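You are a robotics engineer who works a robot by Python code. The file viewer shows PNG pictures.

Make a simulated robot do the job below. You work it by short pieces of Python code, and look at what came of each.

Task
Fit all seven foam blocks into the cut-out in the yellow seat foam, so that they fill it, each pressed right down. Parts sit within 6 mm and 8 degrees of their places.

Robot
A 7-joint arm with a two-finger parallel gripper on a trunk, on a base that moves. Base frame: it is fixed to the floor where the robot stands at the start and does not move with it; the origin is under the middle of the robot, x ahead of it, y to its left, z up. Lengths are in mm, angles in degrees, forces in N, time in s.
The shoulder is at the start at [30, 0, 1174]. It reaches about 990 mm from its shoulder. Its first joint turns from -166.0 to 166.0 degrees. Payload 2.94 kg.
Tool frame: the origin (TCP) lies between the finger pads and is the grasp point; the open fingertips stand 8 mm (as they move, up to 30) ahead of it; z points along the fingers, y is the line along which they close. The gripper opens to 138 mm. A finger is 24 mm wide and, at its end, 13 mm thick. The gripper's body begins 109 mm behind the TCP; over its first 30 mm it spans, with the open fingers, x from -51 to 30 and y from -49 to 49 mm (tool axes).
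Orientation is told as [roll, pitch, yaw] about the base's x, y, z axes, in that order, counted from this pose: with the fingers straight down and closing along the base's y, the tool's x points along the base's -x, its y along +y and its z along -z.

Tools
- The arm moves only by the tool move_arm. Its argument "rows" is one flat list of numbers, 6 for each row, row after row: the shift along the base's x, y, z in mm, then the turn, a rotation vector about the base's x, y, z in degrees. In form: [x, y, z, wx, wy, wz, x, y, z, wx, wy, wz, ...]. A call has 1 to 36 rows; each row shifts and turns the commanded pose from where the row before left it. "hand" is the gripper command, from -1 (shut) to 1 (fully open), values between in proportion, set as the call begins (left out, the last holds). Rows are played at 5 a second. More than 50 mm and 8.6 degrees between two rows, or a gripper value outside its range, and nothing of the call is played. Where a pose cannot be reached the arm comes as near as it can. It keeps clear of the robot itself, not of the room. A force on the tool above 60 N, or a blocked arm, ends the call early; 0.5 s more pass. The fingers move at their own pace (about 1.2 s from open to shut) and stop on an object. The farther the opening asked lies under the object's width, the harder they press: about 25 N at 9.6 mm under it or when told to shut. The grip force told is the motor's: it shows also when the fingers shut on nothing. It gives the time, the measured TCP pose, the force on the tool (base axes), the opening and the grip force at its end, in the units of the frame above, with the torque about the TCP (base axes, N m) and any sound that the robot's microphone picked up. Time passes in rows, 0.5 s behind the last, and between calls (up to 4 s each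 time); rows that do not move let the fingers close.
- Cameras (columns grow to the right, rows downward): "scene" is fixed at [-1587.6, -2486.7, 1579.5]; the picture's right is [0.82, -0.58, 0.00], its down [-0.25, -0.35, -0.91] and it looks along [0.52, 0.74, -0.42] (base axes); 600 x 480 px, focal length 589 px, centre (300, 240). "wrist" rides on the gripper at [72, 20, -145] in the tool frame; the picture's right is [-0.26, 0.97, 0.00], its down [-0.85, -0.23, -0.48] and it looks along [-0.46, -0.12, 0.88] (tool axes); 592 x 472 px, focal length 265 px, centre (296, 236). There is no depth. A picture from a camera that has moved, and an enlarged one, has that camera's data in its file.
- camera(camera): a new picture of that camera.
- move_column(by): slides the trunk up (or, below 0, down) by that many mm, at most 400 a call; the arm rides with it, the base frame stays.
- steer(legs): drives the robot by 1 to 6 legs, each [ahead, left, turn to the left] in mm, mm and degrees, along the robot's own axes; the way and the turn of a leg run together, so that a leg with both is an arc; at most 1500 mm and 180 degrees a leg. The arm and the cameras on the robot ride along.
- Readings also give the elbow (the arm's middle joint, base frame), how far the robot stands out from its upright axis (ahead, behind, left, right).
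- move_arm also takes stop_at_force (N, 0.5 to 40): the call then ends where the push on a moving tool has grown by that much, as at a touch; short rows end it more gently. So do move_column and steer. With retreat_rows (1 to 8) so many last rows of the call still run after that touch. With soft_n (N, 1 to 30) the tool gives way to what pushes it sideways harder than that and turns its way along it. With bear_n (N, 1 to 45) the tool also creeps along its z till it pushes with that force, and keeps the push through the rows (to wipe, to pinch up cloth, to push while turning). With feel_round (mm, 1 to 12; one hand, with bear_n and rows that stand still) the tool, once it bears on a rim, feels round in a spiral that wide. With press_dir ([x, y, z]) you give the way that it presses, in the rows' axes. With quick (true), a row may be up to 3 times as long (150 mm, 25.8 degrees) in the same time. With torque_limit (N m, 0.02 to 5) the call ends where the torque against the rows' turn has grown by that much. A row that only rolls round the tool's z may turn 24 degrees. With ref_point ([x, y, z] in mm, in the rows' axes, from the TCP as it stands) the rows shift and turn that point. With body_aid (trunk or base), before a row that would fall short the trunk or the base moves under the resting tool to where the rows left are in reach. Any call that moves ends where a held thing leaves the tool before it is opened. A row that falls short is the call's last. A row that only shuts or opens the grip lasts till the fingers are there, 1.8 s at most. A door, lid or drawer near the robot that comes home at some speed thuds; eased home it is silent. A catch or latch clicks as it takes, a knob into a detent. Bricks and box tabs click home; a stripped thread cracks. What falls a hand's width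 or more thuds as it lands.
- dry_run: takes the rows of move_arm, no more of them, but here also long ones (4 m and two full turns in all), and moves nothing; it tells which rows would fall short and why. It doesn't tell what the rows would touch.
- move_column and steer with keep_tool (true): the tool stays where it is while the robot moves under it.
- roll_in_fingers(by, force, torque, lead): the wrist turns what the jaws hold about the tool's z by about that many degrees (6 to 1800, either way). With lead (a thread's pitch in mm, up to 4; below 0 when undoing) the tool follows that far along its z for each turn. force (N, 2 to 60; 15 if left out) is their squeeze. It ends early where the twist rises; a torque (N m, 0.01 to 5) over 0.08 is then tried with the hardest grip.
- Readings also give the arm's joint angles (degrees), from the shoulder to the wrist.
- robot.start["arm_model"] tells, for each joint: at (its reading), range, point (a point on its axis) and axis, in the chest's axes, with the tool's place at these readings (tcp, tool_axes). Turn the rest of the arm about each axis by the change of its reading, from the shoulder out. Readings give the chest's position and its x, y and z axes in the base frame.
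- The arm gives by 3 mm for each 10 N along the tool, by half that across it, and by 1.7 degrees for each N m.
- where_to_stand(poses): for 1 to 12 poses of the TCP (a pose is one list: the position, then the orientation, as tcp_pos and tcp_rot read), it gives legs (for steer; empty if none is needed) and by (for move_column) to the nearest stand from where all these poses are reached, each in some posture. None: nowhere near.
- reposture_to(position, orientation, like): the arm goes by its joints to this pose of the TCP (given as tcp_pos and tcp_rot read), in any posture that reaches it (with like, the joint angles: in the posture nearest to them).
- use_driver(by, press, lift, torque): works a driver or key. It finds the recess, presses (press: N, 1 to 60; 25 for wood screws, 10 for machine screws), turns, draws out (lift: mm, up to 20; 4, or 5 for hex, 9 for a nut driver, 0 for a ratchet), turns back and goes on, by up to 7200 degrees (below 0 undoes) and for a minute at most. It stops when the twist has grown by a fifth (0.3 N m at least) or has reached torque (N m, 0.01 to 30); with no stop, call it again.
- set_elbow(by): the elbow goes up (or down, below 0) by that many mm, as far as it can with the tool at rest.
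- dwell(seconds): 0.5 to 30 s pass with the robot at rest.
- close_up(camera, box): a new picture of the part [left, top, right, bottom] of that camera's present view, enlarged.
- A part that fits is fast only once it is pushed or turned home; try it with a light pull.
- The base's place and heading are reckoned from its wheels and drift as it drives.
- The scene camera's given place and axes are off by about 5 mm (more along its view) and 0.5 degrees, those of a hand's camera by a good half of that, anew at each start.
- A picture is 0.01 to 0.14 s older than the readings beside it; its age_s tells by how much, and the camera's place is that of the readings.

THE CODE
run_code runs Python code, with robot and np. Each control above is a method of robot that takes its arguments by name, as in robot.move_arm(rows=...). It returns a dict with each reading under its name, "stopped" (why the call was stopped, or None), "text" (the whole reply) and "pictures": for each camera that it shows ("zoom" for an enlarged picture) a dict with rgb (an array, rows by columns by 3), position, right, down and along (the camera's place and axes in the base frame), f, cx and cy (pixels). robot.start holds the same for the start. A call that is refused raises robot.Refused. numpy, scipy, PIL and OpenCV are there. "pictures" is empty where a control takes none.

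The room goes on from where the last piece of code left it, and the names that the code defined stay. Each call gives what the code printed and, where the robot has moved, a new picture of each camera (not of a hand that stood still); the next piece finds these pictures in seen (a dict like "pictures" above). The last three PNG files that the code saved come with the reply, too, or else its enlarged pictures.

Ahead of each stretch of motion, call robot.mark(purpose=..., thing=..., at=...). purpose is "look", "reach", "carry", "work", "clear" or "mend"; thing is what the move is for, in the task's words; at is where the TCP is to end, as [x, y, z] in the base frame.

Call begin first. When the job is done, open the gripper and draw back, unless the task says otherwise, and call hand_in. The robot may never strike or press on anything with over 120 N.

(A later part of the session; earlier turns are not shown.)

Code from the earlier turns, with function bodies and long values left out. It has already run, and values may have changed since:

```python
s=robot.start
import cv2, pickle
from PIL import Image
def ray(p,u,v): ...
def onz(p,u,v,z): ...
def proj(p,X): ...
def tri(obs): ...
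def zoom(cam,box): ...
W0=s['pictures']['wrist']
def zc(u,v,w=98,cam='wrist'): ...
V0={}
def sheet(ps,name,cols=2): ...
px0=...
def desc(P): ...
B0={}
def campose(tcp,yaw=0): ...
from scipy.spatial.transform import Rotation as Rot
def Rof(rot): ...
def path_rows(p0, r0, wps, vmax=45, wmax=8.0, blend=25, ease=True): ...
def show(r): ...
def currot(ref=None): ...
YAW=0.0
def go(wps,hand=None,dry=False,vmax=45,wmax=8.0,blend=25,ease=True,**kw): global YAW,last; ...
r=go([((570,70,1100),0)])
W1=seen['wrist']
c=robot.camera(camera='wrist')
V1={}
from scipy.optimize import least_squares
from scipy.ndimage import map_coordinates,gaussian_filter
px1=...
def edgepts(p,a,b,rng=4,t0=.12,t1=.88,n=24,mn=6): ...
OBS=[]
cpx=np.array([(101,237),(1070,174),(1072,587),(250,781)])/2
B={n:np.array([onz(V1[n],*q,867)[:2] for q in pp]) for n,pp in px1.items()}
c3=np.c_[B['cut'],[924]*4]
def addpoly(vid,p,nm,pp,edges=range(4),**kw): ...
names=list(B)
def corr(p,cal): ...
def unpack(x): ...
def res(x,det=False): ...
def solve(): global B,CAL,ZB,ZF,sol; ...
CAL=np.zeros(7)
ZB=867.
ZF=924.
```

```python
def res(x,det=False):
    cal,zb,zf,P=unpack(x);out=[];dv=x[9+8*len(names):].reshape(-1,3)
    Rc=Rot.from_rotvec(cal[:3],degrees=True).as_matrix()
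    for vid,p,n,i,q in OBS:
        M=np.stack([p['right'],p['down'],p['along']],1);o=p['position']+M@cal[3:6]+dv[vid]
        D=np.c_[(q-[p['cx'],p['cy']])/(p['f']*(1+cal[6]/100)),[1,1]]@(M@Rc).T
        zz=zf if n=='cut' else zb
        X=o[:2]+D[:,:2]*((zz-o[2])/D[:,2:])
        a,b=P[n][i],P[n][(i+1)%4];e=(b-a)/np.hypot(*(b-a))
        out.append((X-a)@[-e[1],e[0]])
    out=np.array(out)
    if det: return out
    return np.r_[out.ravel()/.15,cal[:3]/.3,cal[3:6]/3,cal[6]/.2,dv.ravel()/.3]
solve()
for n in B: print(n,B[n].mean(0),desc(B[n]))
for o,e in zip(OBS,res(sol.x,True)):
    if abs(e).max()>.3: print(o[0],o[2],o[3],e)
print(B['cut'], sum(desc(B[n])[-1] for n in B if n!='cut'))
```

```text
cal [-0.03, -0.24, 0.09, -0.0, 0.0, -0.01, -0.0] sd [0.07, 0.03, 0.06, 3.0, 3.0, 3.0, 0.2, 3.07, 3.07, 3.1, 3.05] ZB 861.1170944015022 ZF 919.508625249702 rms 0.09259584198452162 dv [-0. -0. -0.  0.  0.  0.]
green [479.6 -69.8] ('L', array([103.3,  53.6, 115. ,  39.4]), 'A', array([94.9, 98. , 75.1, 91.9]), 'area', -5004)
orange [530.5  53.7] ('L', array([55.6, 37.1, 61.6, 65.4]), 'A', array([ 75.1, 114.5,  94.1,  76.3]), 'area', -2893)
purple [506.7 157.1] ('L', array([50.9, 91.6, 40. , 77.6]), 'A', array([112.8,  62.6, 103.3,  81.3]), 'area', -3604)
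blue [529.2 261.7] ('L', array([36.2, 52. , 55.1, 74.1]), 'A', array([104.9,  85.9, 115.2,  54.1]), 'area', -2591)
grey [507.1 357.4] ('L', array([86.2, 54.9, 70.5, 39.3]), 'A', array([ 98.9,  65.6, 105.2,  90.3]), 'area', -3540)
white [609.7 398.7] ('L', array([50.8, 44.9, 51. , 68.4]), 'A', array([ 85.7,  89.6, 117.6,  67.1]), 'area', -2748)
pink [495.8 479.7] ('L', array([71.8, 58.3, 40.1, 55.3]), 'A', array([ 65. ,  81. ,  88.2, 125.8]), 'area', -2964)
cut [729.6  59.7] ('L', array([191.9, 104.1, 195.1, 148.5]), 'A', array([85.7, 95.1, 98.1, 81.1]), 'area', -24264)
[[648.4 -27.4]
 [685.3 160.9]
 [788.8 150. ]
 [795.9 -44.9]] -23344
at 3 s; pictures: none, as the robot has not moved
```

```python
blocks=[n for n in names if n!='cut']
def R2(a): a=np.radians(a);return np.array([[np.cos(a),-np.sin(a)],[np.sin(a),np.cos(a)]])
def cen(P):
    Q=np.roll(P,-1,0);cr=P[:,0]*Q[:,1]-P[:,1]*Q[:,0];return ((P+Q)*cr[:,None]).sum(0)/3/cr.sum()
def ang(v): return np.degrees(np.arctan2(v[1],v[0]))
def wrap(a): return (a+180)%360-180
def edge(P,i): return P[i],P[(i+1)%4]
def outn(P,i):
    a,b=edge(P,i);e=(b-a)/np.linalg.norm(b-a);return np.array([-e[1],e[0]])
wall=[('green',3,0),('green',0,1),('green',1,2),('pink',1,0),('grey',3,0),('white',0,0),('white',3,3),('purple',3,3),('purple',2,2),('orange',2,2),('blue',0,2)]
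along0=dict(white=(0,0,.5),grey=(3,0,52),pink=(1,0,93),green=(3,0,152),blue=(0,2,55),orange=(2,2,92),purple=(2,2,155))
def placed(n,t): return (B[n]-cen(B[n]))@R2(t[2]).T+t[:2]
T={}
for n,(i,j,d) in along0.items():
    a,b=edge(B[n],i);c,e=edge(B['cut'],j);th=wrap(ang(e-c)-ang(b-a))
    T[n]=np.r_[c+(e-c)/np.linalg.norm(e-c)*d-R2(th)@(a-cen(B[n])),th]
adj=[]
for ia,n in enumerate(blocks):
  for m in blocks[ia+1:]:
    P,Q=placed(n,T[n]),placed(m,T[m])
    for i in range(4):
      for j in range(4):
        a,b=edge(P,i);c,d=edge(Q,j);L=np.linalg.norm(b-a);e=(b-a)/L
        if outn(P,i)@outn(Q,j)<-.995 and abs(((c+d)/2-a)@outn(P,i))<5 and min(L,(c-a)@e)-max(0,(d-a)@e)>4: adj.append((n,i,m,j))
def gaps(PP,ad=None,wl=None):
    gi=[];gw=[]
    for n,i,m,j in (adj if ad is None else ad):
        P,Q=PP[n],PP[m];a,b=edge(P,i);c,d=edge(Q,j);L=np.linalg.norm(b-a);e=(b-a)/L;nn=outn(P,i)
        gi.append(np.interp([max(0,(d-a)@e),min(L,(c-a)@e)],[(d-a)@e,(c-a)@e],[(d-a)@nn,(c-a)@nn]))
    for n,i,j in (wall if wl is None else wl):
        gw.append([-(q-PP['cut'][j])@outn(PP['cut'],j) for q in edge(PP[n],i)])
    return np.array(gi),np.array(gw)
def layout():
    global T
    def f(x):
        PP={n:placed(n,x[3*k:3*k+3]) for k,n in enumerate(blocks)};PP['cut']=B['cut'];gi,gw=gaps(PP)
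        return np.r_[gi.ravel()-x[-2],gw.ravel()-x[-1]]
    q=least_squares(f,np.r_[np.concatenate([T[n] for n in blocks]),1,.5])
    T={n:q.x[3*k:3*k+3] for k,n in enumerate(blocks)};print('gaps',np.round(q.x[-2:],2).tolist(),'rms',q.fun.std(),'max',abs(q.fun).max())
layout();print(adj);print(T)
def zat(p,uv,xy):
    o,d=ray(corr(p,CAL),*uv);t=(xy-o[:2])@d[:2]/(d[:2]@d[:2]);X=o+d*t;return X[2],np.linalg.norm(X[:2]-xy)
print('floor',zat(V1['cutL'],(287,850-472),B['cut'][3]),zat(V1['cutR'],(941-592,811-472),B['cut'][2]))
print('block bottom',zat(V1['white'],(659-592,232),B['white'][0]),zat(V0['white'],(878-592,591-472),B['white'][1]),zat(V0['purple'],(348,82),B['purple'][1]),zat(V0['grey'],(417,604-472),B['grey'][1]))
COL=dict(green=(70,170,70),orange=(240,140,40),purple=(180,120,220),blue=(90,160,240),grey=(150,150,150),white=(250,245,230),pink=(240,150,170))
im=np.full((900,1300,3),60,np.uint8)
def mp(P): return np.c_[(560-P[:,1])*1.8,(900-P[:,0])*1.8].astype(np.int32)
cv2.fillPoly(im,[mp(B['cut'])],(0,0,0))
for n in blocks:
    cv2.fillPoly(im,[mp(B[n])],COL[n]);cv2.fillPoly(im,[mp(placed(n,T[n]))],COL[n])
Image.fromarray(im).save('a.png')
FL=zc(185,265);FR=zc(435,210)
sheet([FL,FR],'b.png')
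```

```text
gaps [0.99, 0.61] rms 0.10295846648559168 max 0.21207011751369775
[('green', 2, 'blue', 3), ('green', 2, 'pink', 2), ('orange', 3, 'purple', 1), ('orange', 1, 'blue', 1), ('orange', 0, 'grey', 1), ('purple', 1, 'grey', 2), ('purple', 0, 'white', 2), ('blue', 1, 'grey', 0), ('blue', 2, 'pink', 3), ('grey', 2, 'white', 1), ('grey', 0, 'pink', 0)]
{'green': array([738.1, 131. , -80. ]), 'orange': array([767.3,  28.3, -42.5]), 'purple': array([751.6, -16.7,  -1.9]), 'blue': array([ 758.2,   82.8, -171.3]), 'grey': array([703.8,  39.3, -86.8]), 'white': array([681.7,  -7.9, -45.3]), 'pink': array([699.5,  86.5,  45.8])}
floor (np.float64(889.994440420284), np.float64(0.011808039328954755)) (np.float64(890.1159408541627), np.float64(0.004916986069061665))
block bottom (np.float64(821.642251495118), np.float64(0.01267844381636375)) (np.float64(821.6432130915739), np.float64(0.2717434096562687)) (np.float64(820.84878265772), np.float64(0.1036130947891889)) (np.float64(821.5551055179612), np.float64(0.9052859762971083))
at 3 s; pictures: a.png, b.png
```

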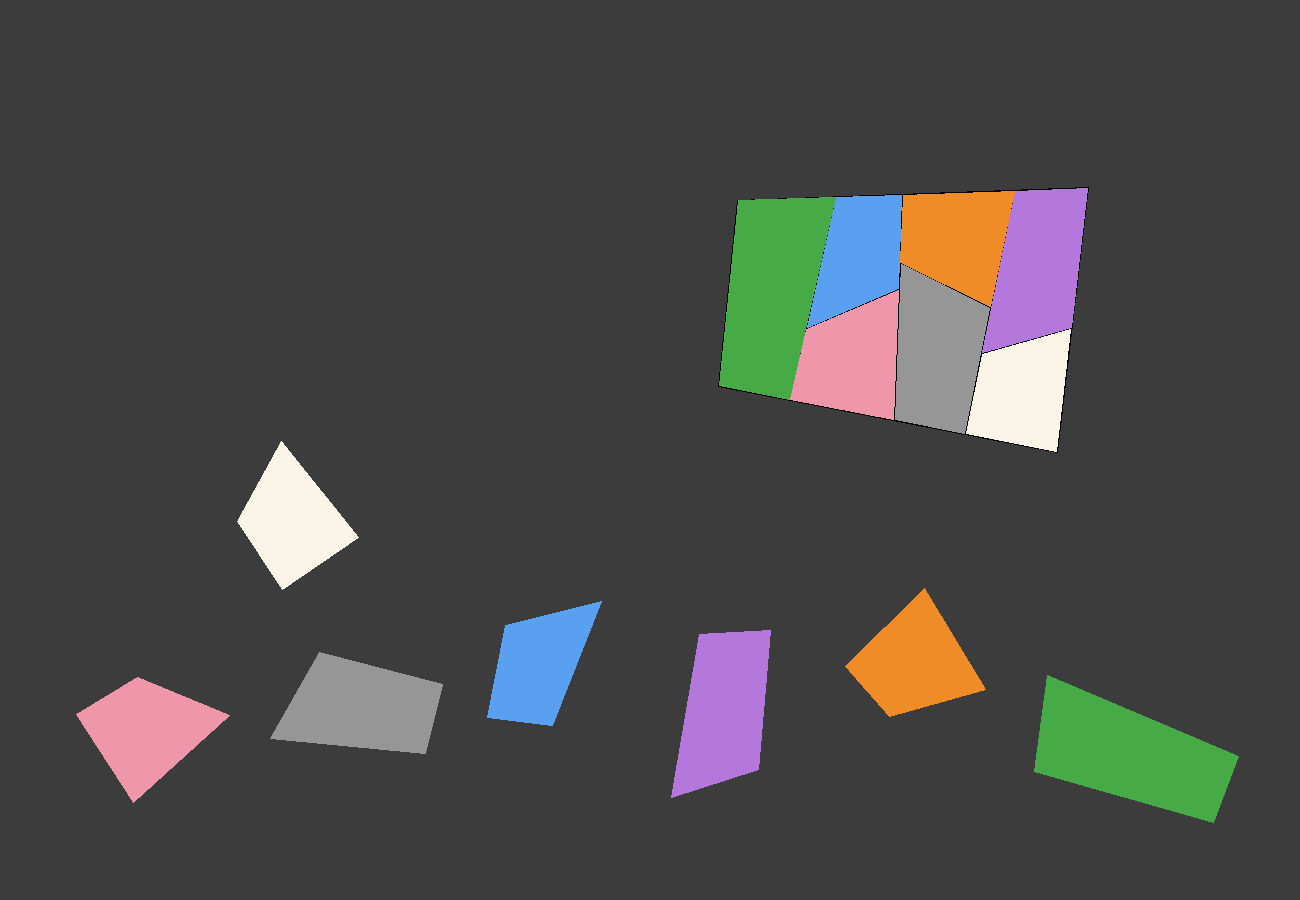

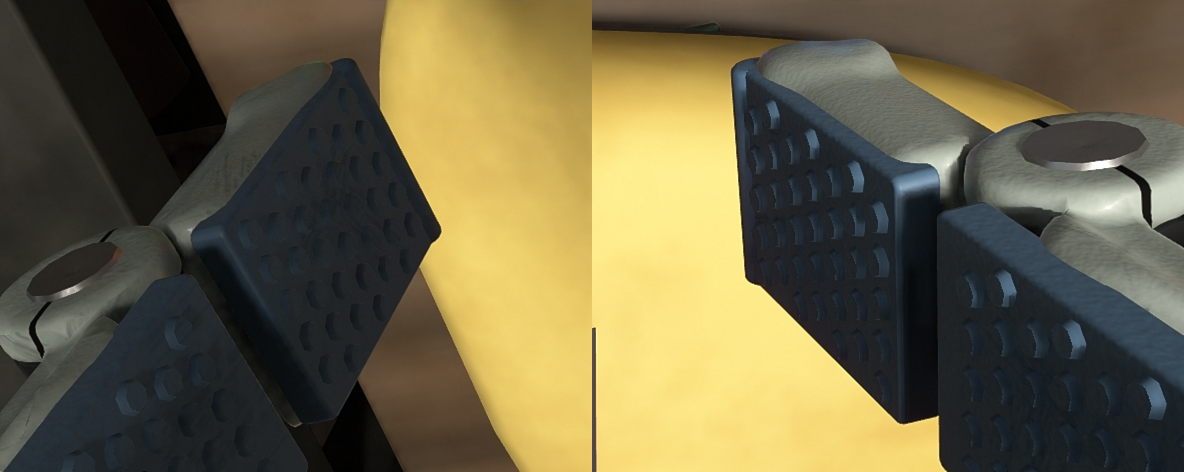

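```python
def Mof(p): return np.stack([p['right'],p['down'],p['along']],1)
M0=Mof(W0);OFF=W0['position']-np.array(s['tcp_pos'])
def tcp_of(p):
    R=Rot.from_matrix(Mof(p)@M0.T);return p['position']-R.apply(OFF),R
def now():
    p=robot.camera(camera='wrist')['pictures']['wrist'];t,R=tcp_of(p);e=R.as_euler('xyz',degrees=True);e[2]=YAW+wrap(e[2]-YAW);return t,e,p
t,e,_=now();print(t,np.round(e,2).tolist(),OFF)
def inhand(p,uv,y):
    t,R=tcp_of(p);o,d=ray(corr(p,CAL),*uv);o=R.inv().apply(o-t);d=R.inv().apply(d);return o+d*(y-o[1])/d[1]
print(inhand(FL,(350,57),-68.9),inhand(FL,(442,235),-68.9),inhand(FR,(731-592,63),68.9),inhand(FR,(745-592,281),68.9))
print(inhand(FL,(217,222),-68.9),inhand(FL,(332,420),-68.9),inhand(FR,(898-592,172),68.9),inhand(FR,(900-592,423),68.9))
pair=dict(green=0,orange=1,purple=1,blue=1,grey=0,white=1,pink=0)
def grasp(n,shift=6):
    P=B[n];i=pair[n];y=outn(P,i)-outn(P,i+2);y/=np.linalg.norm(y)
    if (R2(T[n][2])@y)[1]<0:y=-y
    x=np.array([y[1],-y[0]]);c=cen(P);L=np.c_[(P-c)@x,(P-c)@y]
    def yy(k,xx): a,b=edge(L,k);return a[1]+(b[1]-a[1])*(xx-a[0])/(b[0]-a[0])
    w=lambda xx:abs(yy(i,xx)-yy(i+2,xx));sg=np.sign(w(1)-w(0));x0=-sg*shift
    return dict(xy=c+x*x0+y*(yy(i,x0)+yy(i+2,x0))/2,yaw=ang(x),w=w(x0+12*sg),ext=[sorted(np.round(np.array(edge(L,k))[:,0]-x0).tolist()) for k in(i,i+2)])
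for n in blocks:
    g=grasp(n);pl=T[n][:2]+R2(T[n][2])@(g['xy']-cen(B[n]));print(n,g,'place',pl,round(wrap(g['yaw']+T[n][2]),1))
    go([((*g['xy'],875),g['yaw']),((*g['xy'],1010),g['yaw']),((*pl,1010),wrap(g['yaw']+T[n][2])),((*pl,945),wrap(g['yaw']+T[n][2]))],dry=True,vmax=90,wmax=20)
# shelf position
print('shelf post/corner',onz(corr(W1,CAL),79,52,818),[onz(corr(W1,CAL),92,116,zz) for zz in (818,850,900)])
S3=zoom('scene',[310,0,420,88])
```

```text
[ 572.6   69.9 1098.4] [-0.04, 0.17, -0.0] [-73.4  19.1 144.8]
[-11.  -68.9 -10.8] [ 13.9 -68.9 -10.7] [-14.1  68.9  -2.3] [ 9.6 68.9 -2.8]
[-12.2 -68.9  23.6] [ 11.9 -68.9  24.1] [-16.   68.9  31.9] [ 6.9 68.9 31.3]
green {'xy': array([478.4, -72.9]), 'yaw': np.float64(70.56658186750144), 'w': np.float64(46.970229946837314), 'ext': [[-51.0, 53.0], [-52.0, 63.0]]} place [732.3 132.5] -9.4
12 every row is in reach
orange {'xy': array([526.1,  50.3]), 'yaw': np.float64(35.689843170716706), 'w': np.float64(57.634812161245904), 'ext': [[-11.0, 26.0], [-29.0, 36.0]]} place [761.6  31.5] -6.8
9 would fall short: row 8, 9 (row 8: the arm is stretched; short by 24.0 mm and 3.0 degrees; no clear posture reaches the last pose from here; it does with the base 100.0 mm ahead and 0.0 to the left; it does with the tool turned by [-2.0, -15.0, 0.0] degrees about the base axes; with body_aid the robot looks for a place from which the rows are in reach)
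purple {'xy': array([511.3, 156.2]), 'yaw': np.float64(-7.2621660166383855), 'w': np.float64(43.2560985962174), 'ext': [[-58.0, 34.0], [-36.0, 41.0]]} place [757.4 -18.5] -9.1
10 would fall short: row 9, 10 (row 9: the arm is stretched; short by 21.0 mm and 0.0 degrees; no clear posture reaches the last pose from here; it does with the base 100.0 mm ahead and 0.0 to the left; it does with the tool turned by [-2.0, -15.0, 0.0] degrees about the base axes; with body_aid the robot looks for a place from which the rows are in reach)
blue {'xy': array([525.5, 263.7]), 'yaw': np.float64(163.82405411775252), 'w': np.float64(43.04266184293156), 'ext': [[-22.0, 30.0], [-50.0, 24.0]]} place [763.9  80.3] -7.4
21 would fall short: row 19, 20, 21 (row 19: the arm is stretched; short by 23.0 mm and 12.0 degrees; no clear posture reaches the last pose from here; it does with the base 100.0 mm ahead and 0.0 to the left; it does with the tool turned by [18.0, -24.0, 0.0] degrees about the base axes; with body_aid the robot looks for a place from which the rows are in reach)
grey {'xy': array([506.8, 353.3]), 'yaw': np.float64(80.03473818297792), 'w': np.float64(46.71491744867154), 'ext': [[-33.0, 52.0], [-36.0, 34.0]]} place [697.7  39. ] -6.7
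13 every row is in reach
white {'xy': array([614.6, 402. ]), 'yaw': np.float64(36.14618490215605), 'w': np.float64(48.94768200217776), 'ext': [[-33.0, 11.0], [-35.0, 33.0]]} place [687.8  -7.3] -9.1
13 every row is in reach
pink {'xy': array([498.8, 474.8]), 'yaw': np.float64(-53.24344771243029), 'w': np.float64(54.070455969323774), 'ext': [[-35.0, 36.0], [-32.0, 8.0]]} place [705.7  87.8] -7.5
14 every row is in reach
shelf post/corner [ 376.3 -178.2  818. ] [array([ 448.4, -209.5,  818. ]), array([ 452.2, -187.1,  850. ]), array([ 458.2, -152. ,  900. ])]
at 3 s; pictures: scene, wrist, 038_zoom.png
```

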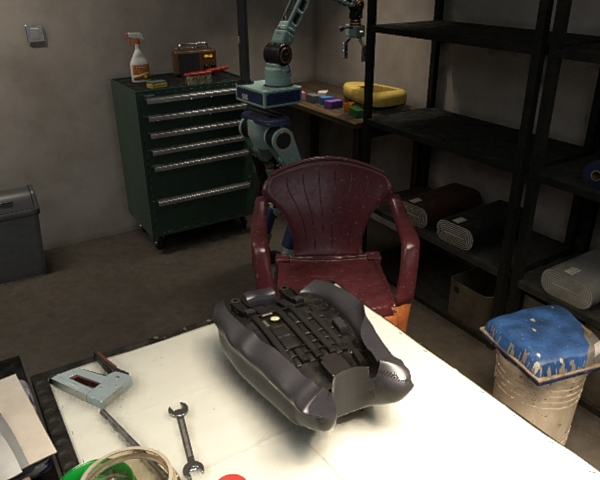

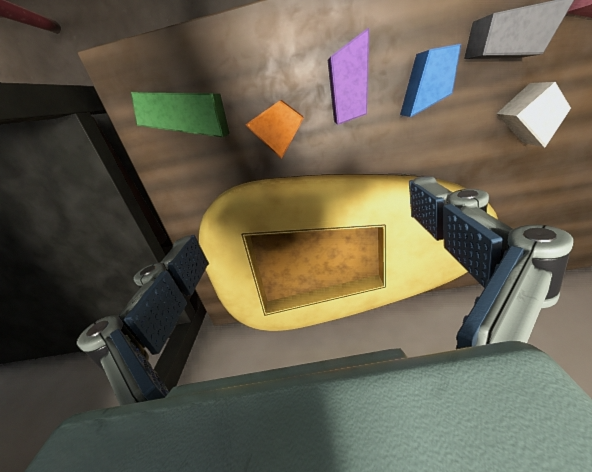

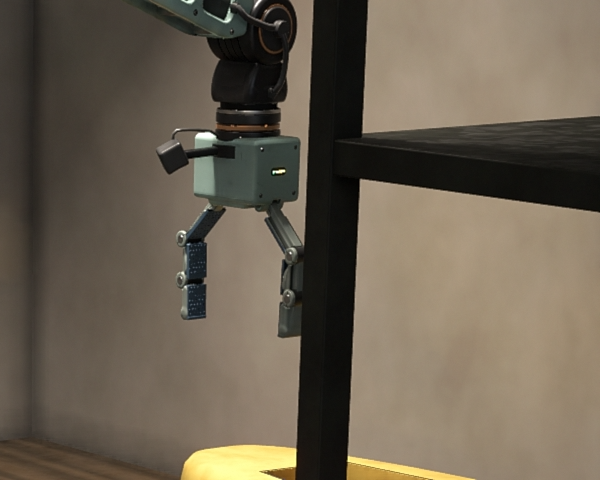

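```python
poses=[[768,28,1020,0,0,-7],[768,28,945,0,0,-7],[764,80,1020,0,0,-7],[757,-18,945,0,0,-9]]+[[*map(float,grasp(n)['xy']),880,0,0,float(grasp(n)['yaw'])] for n in blocks]
print(robot.where_to_stand(poses=poses)['text'])
def xy_int(r1,r2):
    (o1,d1),(o2,d2)=r1,r2;t=np.linalg.solve(np.c_[d1[:2],-d2[:2]],(o2-o1)[:2]);return o1[:2]+d1[:2]*t[0]
for uw in[(30,84),(30,119)]:
    for us in[(298-11,440),(353-11,440)]: print(xy_int(ray(corr(W1,CAL),*uw),ray(S3,*us)))
S4=zoom('scene',[200,70,400,230])
```

```text
legs: [[225.0, 150.0, 0.0]]
by: -100.0
[ 407.5 -211.1]
[ 372.8 -324. ]
[ 453.9 -158.1]
[ 436.2 -254.1]
at 3 s; pictures: scene, wrist, 041_zoom.png
```

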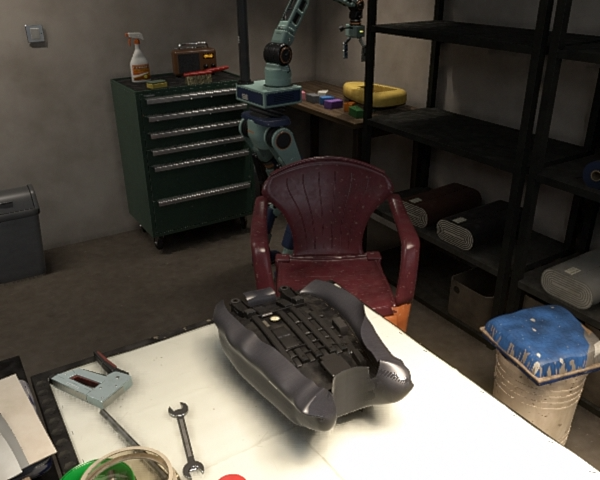

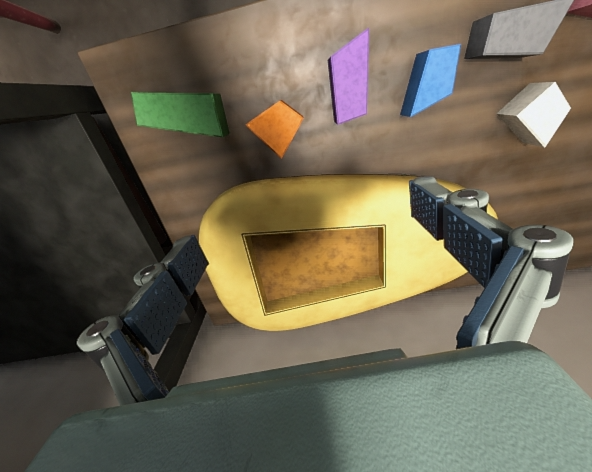

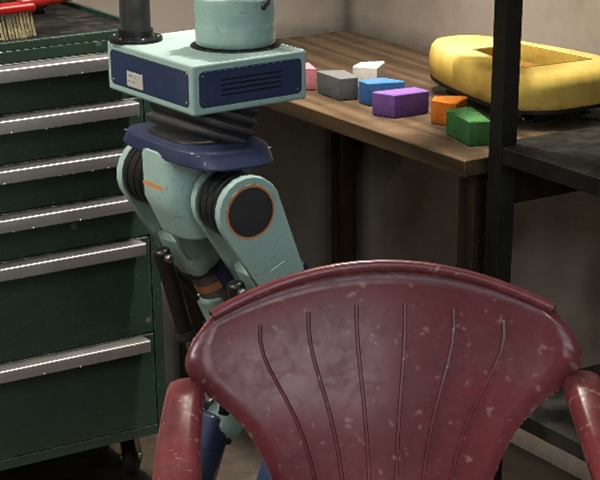

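```python
robot.mark(purpose='reach',thing='foam blocks and cut-out (step up to the table)',at=[652,70,1098])
last=robot.steer(legs=[[80,0,0]]);show(last);print(last['text'])
```

```text
{'stopped': None, 't': 4.0, 'tcp_pos': [650.7, 67.4, 1098.4], 'tcp_rot': [0.0, 0.0, -0.1], 'ft_force': [0.1, 0.3, 0.0], 'wrist_torque': [-0.01, 0.01, 0.0], 'width': 137.8, 'grip_force': 0.0, 'joint angles': [-13.2, 30.1, -8.6, 82.0, 4.6, 68.3, 4.0], 'chest position': [80.4, -0.6, 1173.5], 'robot x, y, heading': [79.8, -4.3, -0.2]}
t: 4.0
tcp_pos: [650.7, 67.4, 1098.4]
tcp_rot: [0.0, 0.0, -0.1]
ft_force: [0.1, 0.3, 0.0]
wrist_torque: [-0.01, 0.01, 0.0]
width: 137.8
grip_force: 0.0
joint angles: [-13.2, 30.1, -8.6, 82.0, 4.6, 68.3, 4.0]
elbow: [312.3, 41.5, 1468.5]
trunk travel left (down, up): [-394.0, 60.0]
robot x, y, heading: [79.8, -4.3, -0.2]
stands out: [623.0, 283.0, 283.0, 283.0]
chest position: [80.4, -0.6, 1173.5]
chest axes: [[1.0, -0.0019, -0.0002], [0.0019, 1.0, 0.0], [0.0002, 0.0, 1.0]]
at 4 s; pictures: scene, wrist
```

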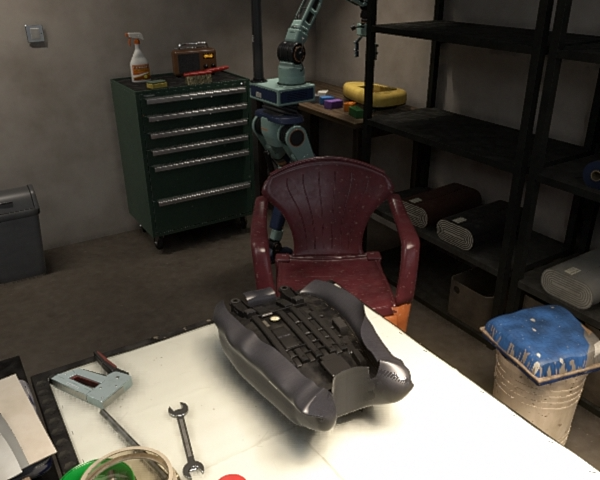

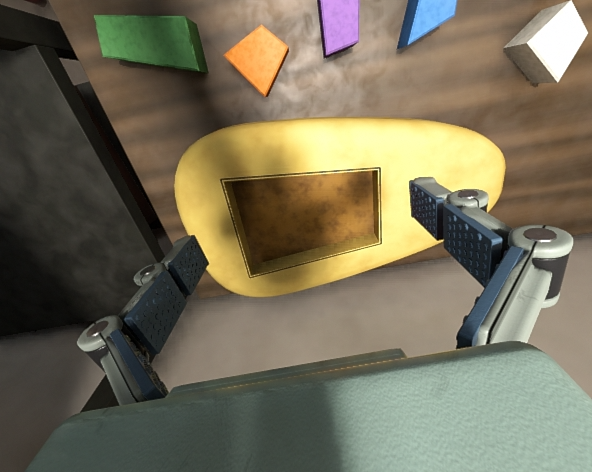

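```python
W2=seen['wrist']
def P3(P,z): return np.c_[P,np.full(len(P),z)]
def zpoly(X,W,marg=12):
    uv=proj(corr(W,CAL),X);lo=np.clip(uv.min(0),0,[592,472]);hi=np.clip(uv.max(0),0,[592,472])
    w=min(591,max(98,hi[0]-lo[0]+2*marg,(hi[1]-lo[1]+2*marg)*592/472));return zc(*((lo+hi)/2),w)
def draw(p,polys,col=(255,0,0),im=None,cal=True):
    im=p['rgb'].copy() if im is None else im
    for X in polys: cv2.polylines(im,[np.round((proj(corr(p,CAL) if cal else p,X)-.5)*16).astype(np.int32)],True,col,1,cv2.LINE_AA,4)
    return im
V2={n:zpoly(P3(B[n],ZF if n=='cut' else ZB),W2) for n in['green','orange','white','cut']}
sheet([draw(V2[n],[P3(B[n],ZF if n=='cut' else ZB)]) for n in V2],'a.png')
print(now()[:2])
```

```text
(array([ 652.6,   67.6, 1097. ]), array([-0. ,  0.1, -0.1]))
at 4 s; pictures: a.png
```

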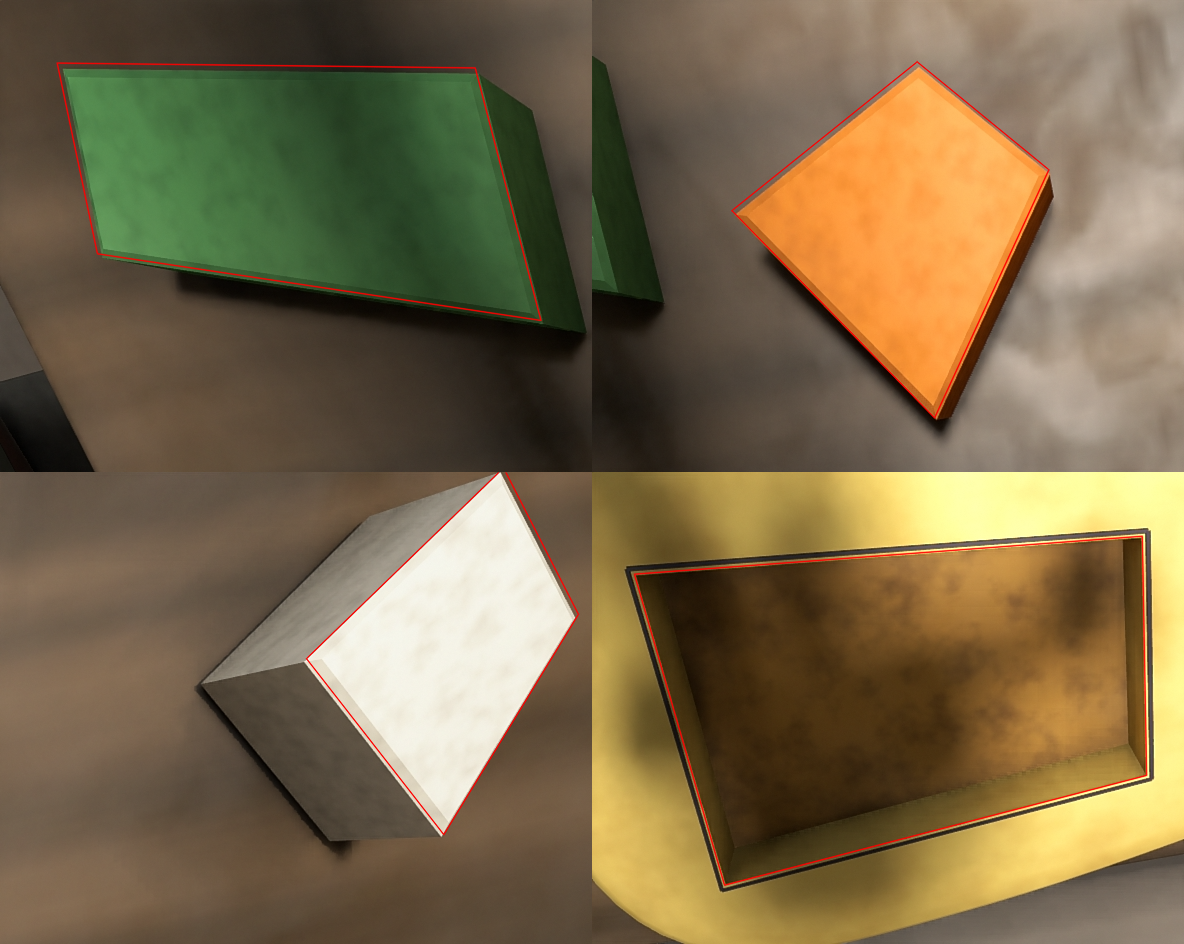

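```python
def edgepts(p,a,b,rng=4,t0=.1,t1=.9,n=30,mn=6,sign=0,full=False):
    im=p.get('_f')
    if im is None: im=p['_f']=gaussian_filter(p['rgb'].astype(np.float32),(.8,.8,0))
    a=np.array(a,float);b=np.array(b,float);e=(b-a)/np.linalg.norm(b-a);nn=np.array([-e[1],e[0]])
    ks=np.arange(-rng-1,rng+1.01,.25);out=[]
    for t in np.linspace(t0,t1,n):
        c=a+(b-a)*t
        if not(rng+3<c[0]<im.shape[1]-rng-3 and rng+3<c[1]<im.shape[0]-rng-3): continue
        Q=c+ks[:,None,None]*nn+np.arange(-2,3)[None,:,None]*e
        pr=np.stack([map_coordinates(im[...,ch],[Q[...,1]-.5,Q[...,0]-.5],order=1,mode='nearest').mean(1) for ch in range(3)],1)
        dd=pr[8:]-pr[:-8];g=np.linalg.norm(dd,axis=1) if sign==0 else sign*dd.sum(1)/1.7
        k=g.argmax()
        if g[k]<mn or k in(0,len(g)-1): continue
        lo=max(0,k-4);hi=min(len(g),k+5);w=np.clip(g[lo:hi]-.7*g[k],0,None)
        out.append(c+nn*(ks[4:-4][lo:hi]@w/w.sum()))
    out=np.array(out)
    if len(out)<8: return None
    best=np.zeros(len(out),bool)
    for i in range(len(out)):
        for j in range(i+3,len(out)):
            d=out[j]-out[i];d/=np.linalg.norm(d)
            if abs(d@nn)>.1: continue
            m=np.abs((out-out[i])@[-d[1],d[0]])<.6
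            if m.sum()>best.sum():best=m
    o=out[best]
    if len(o)<max(8,.45*len(out)): return None
    m=o.mean(0);d=np.linalg.svd(o-m)[2][0];tt=(o-m)@d
    return np.array([m+d*tt.min(),m+d*tt.max()])
def res(x,det=False):
    cal,zb,zf,P=unpack(x);k=9+8*len(names);dr=x[k:k+3];dv=x[k+3:].reshape(-1,6);out=[]
    Rc=Rot.from_rotvec(cal[:3],degrees=True).as_matrix();Rv=Rot.from_rotvec(dv[:,3:],degrees=True).as_matrix();Rd=R2(dr[2])
    for vid,p,n,i,q in OBS:
        M=p.get('_M')
        if M is None: M=p['_M']=Mof(p)
        o=p['position']+M@cal[3:6]+dv[vid,:3];D=np.ones((2,3));D[:,:2]=(q-[p['cx'],p['cy']])/(p['f']*(1+cal[6]/100))
        D=D@(Rv[vid]@M@Rc).T
        X=o[:2]+D[:,:2]*(((zf if n=='cut' else zb)-o[2])/D[:,2:])
        if vid<2: X=(X-[600,100])@Rd.T+[600,100]+dr[:2]
        a,b=P[n][i],P[n][(i+1)%4];e=(b-a)/np.hypot(*(b-a))
        out.append((X-a)@[-e[1],e[0]])
    out=np.array(out)
    if det: return out
    return np.r_[out.ravel()/.12,cal[:3]/.3,(M0@cal[3:6]-[-.1,-1.76,-.3])/.7,cal[6]/.2,dr/[3,3,.3],(dv/[.3,.3,.3,.04,.04,.04]).ravel()]
def solve():
    global CAL,ZB,ZF,B,sol
    nv=max(o[0] for o in OBS)+1
    x0=np.r_[CAL,ZB,ZF,np.concatenate([B[n].ravel() for n in names]),np.zeros(3+6*nv)]
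    sol=least_squares(res,x0,loss='soft_l1',f_scale=2,max_nfev=25);CAL,ZB,ZF,B=unpack(sol.x);k=9+8*len(names)
    sd=np.sqrt(np.diag(np.linalg.inv(sol.jac.T@sol.jac)))
    print('cal',np.round(CAL,2).tolist(),M0@CAL[3:6],'sd',np.round(sd[:11],2).tolist(),'ZB %.2f ZF %.2f rms %.3f'%(ZB,ZF,res(sol.x,True).std()),'drift',np.round(sol.x[k:k+3],2).tolist(),'dv',np.round(sol.x[k+3:].reshape(-1,6),2).tolist()[-4:])
    for o,e in zip(OBS,res(sol.x,True)):
        if abs(e).max()>.4: print('  outlier',o[0],o[2],o[3],e)
def addcut(vid,W,edges=range(4),mm=1.6):
    X=P3(B['cut'],ZF)
    for i in edges:
        a,b=edge(X,i)
        for u,v in[(0.02,.5),(.5,.98)]:
            seg=np.array([a+(b-a)*u,a+(b-a)*v]);p=zpoly(seg,W,6);c=corr(p,CAL);uv=proj(c,seg)
            q=edgepts(p,*uv,rng=np.linalg.norm(proj(c,seg[0]+np.r_[outn(B['cut'],i)*mm,0])-uv[0]),t0=.03,t1=.97,sign=-1)
            if q is not None: OBS.append((vid,p,'cut',i,q))
for n in['green','orange','white']: addpoly(2,V2[n],n,proj(corr(V2[n],CAL),P3(B[n],ZB)),rng=8)
addcut(2,W2)
solve();layout()
def hand_for(w): return 2*w/138-1
g=grasp('green');print(g)
```

```text
cal [0.05, -0.23, -0.07, -1.72, 0.18, 0.44, 0.02] [-0.1 -1.8 -0.3] sd [0.07, 0.05, 0.07, 0.7, 0.7, 0.7, 0.2, 1.0, 0.97, 1.1, 0.9] ZB 860.29 ZF 918.28 rms 0.074 drift [0.16, -0.99, -0.01] dv [[-0.01, 0.0, -0.16, -0.01, 0.02, -0.03], [0.01, -0.01, -0.43, 0.07, -0.06, 0.03], [-0.0, 0.01, 0.95, -0.06, 0.03, 0.0]]
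gaps [1.04, 0.66] rms 0.095579880341363 max 0.1903806097116829
{'xy': array([478.7, -75.6]), 'yaw': np.float64(70.7211699363886), 'w': np.float64(46.98152390424666), 'ext': [[-51.0, 52.0], [-52.0, 63.0]]}
at 4 s; pictures: 055_zoom.png, 056_zoom.png, 057_zoom.png
```

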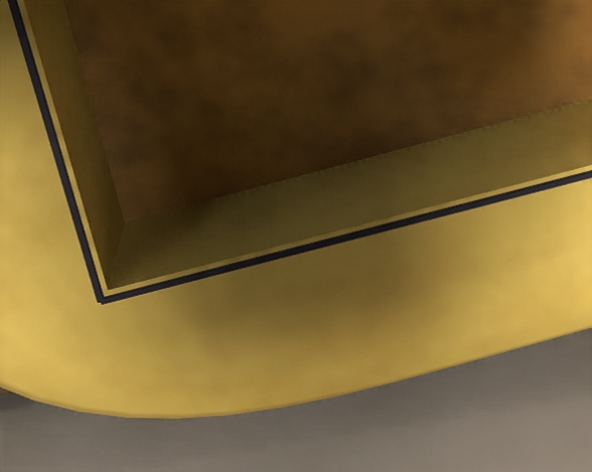

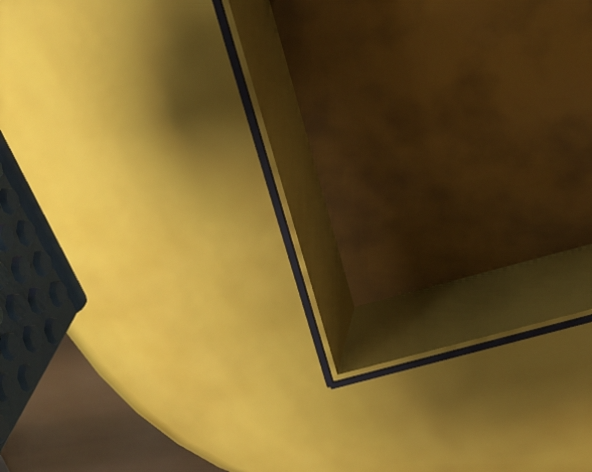

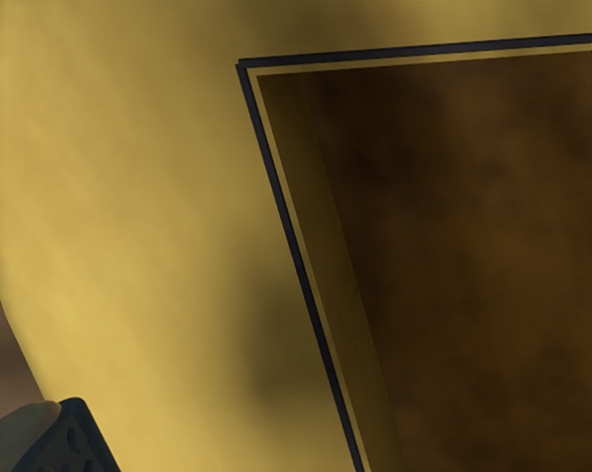

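```python
def go(wps,hand=None,dry=False,vmax=45,wmax=8.0,blend=25,ease=True,start=None,pre=0,post=0,**kw):
    global last,YAW,CMD
    wps=[(np.array(p,float),np.array([0,0,r],float) if np.isscalar(r) else np.array(r,float)) for p,r in wps]
    t,e=now()[:2] if start is None else start
    rows=path_rows(t,e,wps,vmax,wmax,blend,ease)
    rows=np.r_[np.zeros((pre,6)),rows,np.zeros((post,6))]
    if dry:
        print(len(rows),robot.dry_run(rows=rows.ravel().tolist())['text']);return
    assert len(rows)<=36,len(rows)
    if hand is not None: kw['hand']=float(hand)
    last=robot.move_arm(rows=rows.ravel().tolist(),**kw);YAW=wps[-1][1][2];CMD=CMD+rows.sum(0)
    print('aim',wps[-1][0],wps[-1][1],'sum of rows',CMD);show(last);return last
CMD=np.array([650,68,1100,0,0,-.1])
robot.mark(purpose='reach',thing='green foam block',at=[*map(float,g['xy']),878])
r=go([((*g['xy'],975),g['yaw']),((*g['xy'],915),g['yaw'])],hand=hand_for(72),blend=50)
```

```text
aim [478.7 -75.6 915. ] [ 0.   0.  70.7] sum of rows [476.1 -75.2 918.    0.   -0.   70.7]
{'stopped': None, 't': 6.8, 'tcp_pos': [477.0, -74.4, 916.3], 'tcp_rot': [0.1, -0.3, 70.7], 'ft_force': [0.5, -0.1, 1.0], 'wrist_torque': [0.03, -0.01, -0.02], 'width': 71.9, 'grip_force': 0.1, 'joint angles': [13.0, 25.4, 1.7, 127.5, -0.9, 27.1, -81.5], 'chest position': [80.8, -0.6, 1173.5], 'robot x, y, heading': [80.3, -4.3, -0.2]}
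{"joints allow a turn about the tool's z of": [310.0, -150.0]}
at 7 s; pictures: scene, wrist
```

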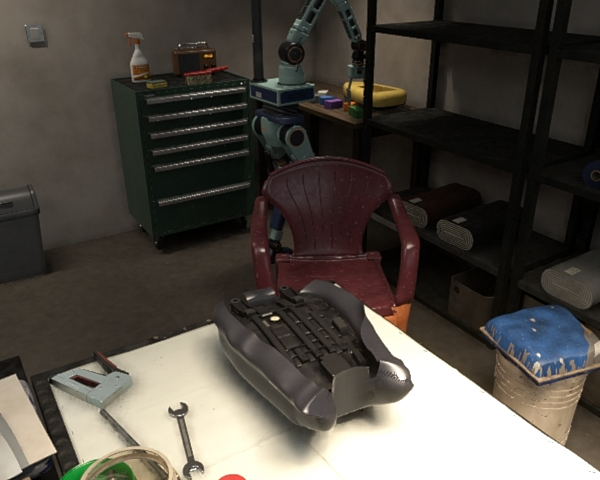

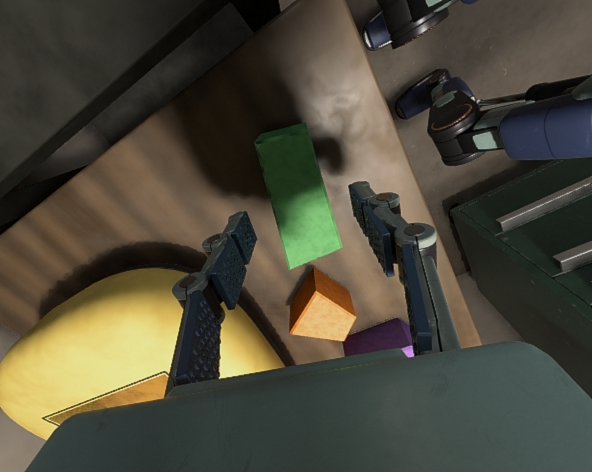

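```python
t,e,W3=now();print(t,np.round(e,2).tolist())
V3={n:zpoly(P3(B[n],ZB),W3) for n in['green','orange']}
FL=zc(232,240);FR=zc(372,210)
sheet([draw(V3[n],[P3(B[n],ZB)]) for n in V3]+[FL,FR],'a.png')
```

```text
[477.1 -72.5 916.3] [0.1, -0.28, 70.68]
at 7 s; pictures: a.png
```

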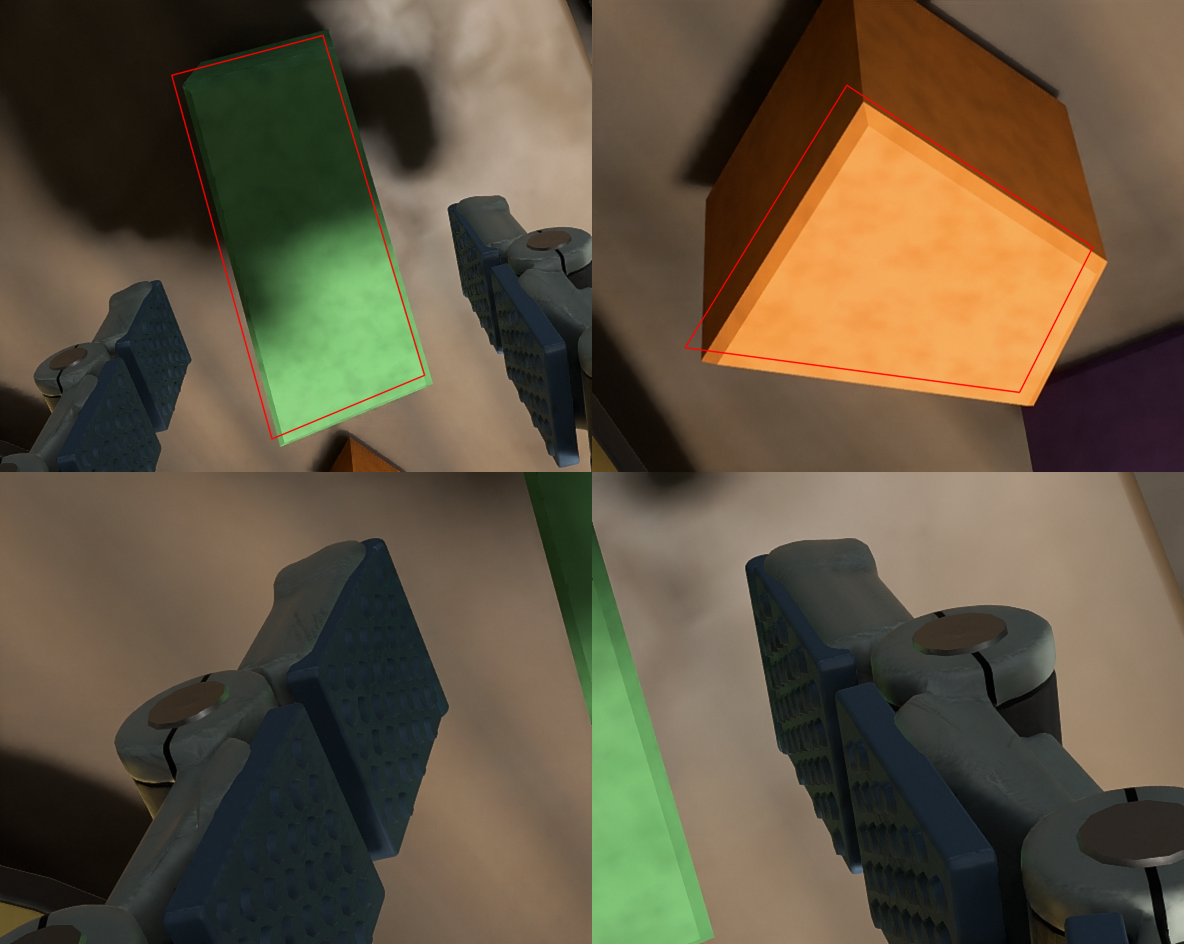

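```python
OFF=np.array([-72,20,145.])
def inhand(p,uv,y):
    t,R=tcp_of(p);o,d=ray(corr(p,CAL),*uv);o=R.inv().apply(o-t);d=R.inv().apply(d);return o+d*(y-o[1])/d[1]
addpoly(3,V3['green'],'green',[(183,86),(333,44),(433,383),(280,446)],rng=3)
addpoly(3,V3['orange'],'orange',[(863-592,101),(1107-592,262),(1034-592,406),(701-592,363)],rng=3)
def res(x,det=False):
    cal,zb,zf,P=unpack(x);k=9+8*len(names);dr=x[k:k+3];dv=x[k+3:].reshape(-1,6);out=[]
    Rc=Rot.from_rotvec(cal[:3],degrees=True).as_matrix();Rv=Rot.from_rotvec(dv[:,3:],degrees=True).as_matrix();Rd=R2(dr[2])
    for vid,p,n,i,q in OBS:
        M=p.get('_M')
        if M is None: M=p['_M']=Mof(p)
        o=p['position']+M@cal[3:6]+dv[vid,:3];D=np.ones((2,3));D[:,:2]=(q-[p['cx'],p['cy']])/(p['f']*(1+cal[6]/100))
        D=D@(Rv[vid]@M@Rc).T
        X=o[:2]+D[:,:2]*(((zf if n=='cut' else zb)-o[2])/D[:,2:])
        if vid<2: X=(X-[600,100])@Rd.T+[600,100]+dr[:2]
        a,b=P[n][i],P[n][(i+1)%4];e=(b-a)/np.hypot(*(b-a))
        out.append((X-a)@[-e[1],e[0]])
    out=np.array(out)
    if det: return out
    return np.r_[out.ravel()/.1,cal[:3]/.3,(M0@cal[3:6]-[-1.5,-2.7,-.5])/.7,cal[6]/.1,dr/[3,3,.3],(dv/[.6,.6,.6,.05,.05,.05]).ravel()]
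solve();layout()
print(inhand(FL,(384,538-472),-36),inhand(FL,(450,711-472),-36),inhand(FR,(745-592,561-472),36),inhand(FR,(779-592,751-472),36))
print(grasp('green'),now()[:2])
```

```text
cal [-0.06, -0.21, 0.08, -0.56, -1.22, 0.37, 0.16] [-1.  -0.3 -0.9] sd [0.07, 0.08, 0.12, 1.54, 0.75, 0.74, 0.14, 1.25, 1.18, 1.27, 1.42] ZB 860.85 ZF 918.74 rms 10.104 drift [1.3, -1.59, 0.23] dv [[1.14, -0.64, -0.57, -0.03, 0.05, -0.0], [-0.55, 0.06, -0.94, 0.07, -0.05, 0.01], [0.21, -0.68, 0.57, -0.07, 0.03, 0.21], [-4.44, 0.28, 0.54, 0.04, 0.01, -2.05]]
  outlier 1 green 1 [ 9.7 -0. ]
  outlier 1 green 2 [0.6 0. ]
  outlier 1 green 3 [0.6 0.1]
  outlier 0 green 3 [ 0.5 -0. ]
  outlier 2 green 1 [10.2 -0.1]
  outlier 2 green 2 [ 0.7 -0.1]
  outlier 3 green 0 [-18.3  -1.1]
  outlier 3 green 1 [-74.2   1.2]
  outlier 3 green 2 [-49.5  -7.6]
  outlier 3 green 3 [-97.3  -6.4]
  outlier 3 orange 0 [ 1.4 -0.2]
  outlier 3 orange 1 [ 0.4 -0.6]
  outlier 3 orange 2 [ 1.  -0.9]
  outlier 3 orange 3 [ 1.1 -0.7]
gaps [-0.68, 2.59] rms 1.4238401881768739 max 6.947985733916144
[ -8.2 -36.  -36.5] [ 16.8 -36.  -35.8] [-19.8  36.   -4. ] [ 1.4 36.  -5.1]
{'xy': array([478.9, -76.4]), 'yaw': np.float64(71.11379433502215), 'w': np.float64(46.00742342055395), 'ext': [[-48.0, 43.0], [-48.0, 67.0]]} (array([477.5, -74.1, 916.1]), array([ 0.1, -0.3, 70.7]))
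at 7 s; pictures: none, as the robot has not moved
```

```python
OBS[:]=[o for o in OBS if not(o[0]==3 and o[2]=='green')]
addpoly(3,V3['green'],'green',[(333,44),(433,383),(280,446),(183,86)],rng=3)
solve();layout()
print(inhand(FL,(384,538-472),-36),inhand(FL,(450,711-472),-36),inhand(FR,(745-592,561-472),36),inhand(FR,(779-592,751-472),36))
print(grasp('green'),now()[:2])
```

```text
cal [0.03, -0.22, -0.14, -2.34, -0.6, 0.66, 0.0] [-0.8 -2.2 -0.9] sd [0.05, 0.07, 0.11, 0.66, 0.71, 0.73, 0.1, 1.08, 1.04, 0.93, 0.96] ZB 860.90 ZF 918.82 rms 0.193 drift [0.94, -0.48, -0.03] dv [[0.55, -0.61, -0.37, -0.01, 0.01, -0.04], [0.05, 0.31, -0.3, 0.09, -0.08, 0.04], [0.64, 0.99, 1.18, -0.05, 0.01, -0.01], [1.31, -1.49, -0.51, -0.03, -0.0, 0.01]]
  outlier 1 green 1 [-1.3 -0. ]
  outlier 2 green 1 [-1.6 -0.2]
  outlier 3 green 1 [-1.2 -0. ]
gaps [1.27, 0.43] rms 0.21842185632582165 max 0.9869396695970472
[-10.5 -36.  -30. ] [ 13.7 -36.  -29.6] [-13.9  36.  -21.3] [  9.5  36.  -21.7]
{'xy': array([479.3, -74.5]), 'yaw': np.float64(70.79286395680349), 'w': np.float64(46.901721937622625), 'ext': [[-51.0, 54.0], [-52.0, 63.0]]} (array([477.5, -74.1, 916.1]), array([ 0.1, -0.3, 70.7]))
at 7 s; pictures: none, as the robot has not moved
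```

```python
solve();layout();g=grasp('green');print(g)
ZG=ZB+19.7
def grip(h):
    global last
    last=robot.move_arm(rows=[0]*6,hand=float(h));show(last);return last
robot.mark(purpose='reach',thing='green foam block',at=[*map(float,g['xy']),float(ZG)])
r=go([((*g['xy'],ZG),g['yaw'])],vmax=20)
if r['stopped'] is None: r=grip(hand_for(g['w']-12))
```

```text
cal [0.06, -0.23, -0.08, -2.47, -1.44, -0.22, -0.06] [-2.  -2.  -0.5] sd [0.05, 0.06, 0.1, 0.62, 0.63, 0.68, 0.1, 1.03, 0.99, 0.73, 0.74] ZB 861.51 ZF 919.35 rms 0.072 drift [0.82, -0.89, -0.03] dv [[0.44, -0.34, -0.18, -0.02, 0.02, -0.03], [-0.4, 0.3, -0.28, 0.07, -0.07, 0.03], [0.12, 0.53, 1.18, -0.06, 0.03, -0.01], [-0.16, -0.49, -0.41, -0.0, 0.01, 0.01]]
gaps [1.09, 0.63] rms 0.09197914733833817 max 0.17973909157384726
{'xy': array([477. , -74.9]), 'yaw': np.float64(70.7202488940678), 'w': np.float64(46.80945365328408), 'ext': [[-50.0, 52.0], [-51.0, 63.0]]}
aim [477.  -74.9 881.2] [ 0.   0.  70.7] sum of rows [475.6 -76.  883.1  -0.3  -0.   70.8]
{'stopped': None, 't': 8.1, 'tcp_pos': [476.4, -76.3, 880.7], 'tcp_rot': [0.2, 0.1, 70.7], 'ft_force': [-0.3, -0.2, 0.5], 'wrist_torque': [0.01, 0.04, 0.02], 'width': 71.9, 'grip_force': 0.0, 'joint angles': [12.5, 30.9, 1.0, 127.3, -1.9, 22.0, -80.6], 'chest position': [80.8, -0.7, 1173.5], 'robot x, y, heading': [80.3, -4.3, -0.2]}
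{"joints allow a turn about the tool's z of": [310.0, -150.0]}
{'stopped': None, 't': 8.9, 'tcp_pos': [476.3, -76.3, 881.0], 'tcp_rot': [0.1, 0.1, 70.7], 'ft_force': [0.1, -0.1, 0.5], 'wrist_torque': [-0.02, 0.0, -0.03], 'width': 46.5, 'grip_force': 24.5, 'joint angles': [12.4, 30.8, 1.0, 127.3, -1.9, 22.0, -80.6], 'chest position': [80.7, -0.6, 1173.5], 'robot x, y, heading': [80.3, -4.3, -0.2]}
{'mean force': [0.22, 0.16, 0.08], "joints allow a turn about the tool's z of": [310.0, -150.0]}
at 9 s; pictures: scene, wrist
```

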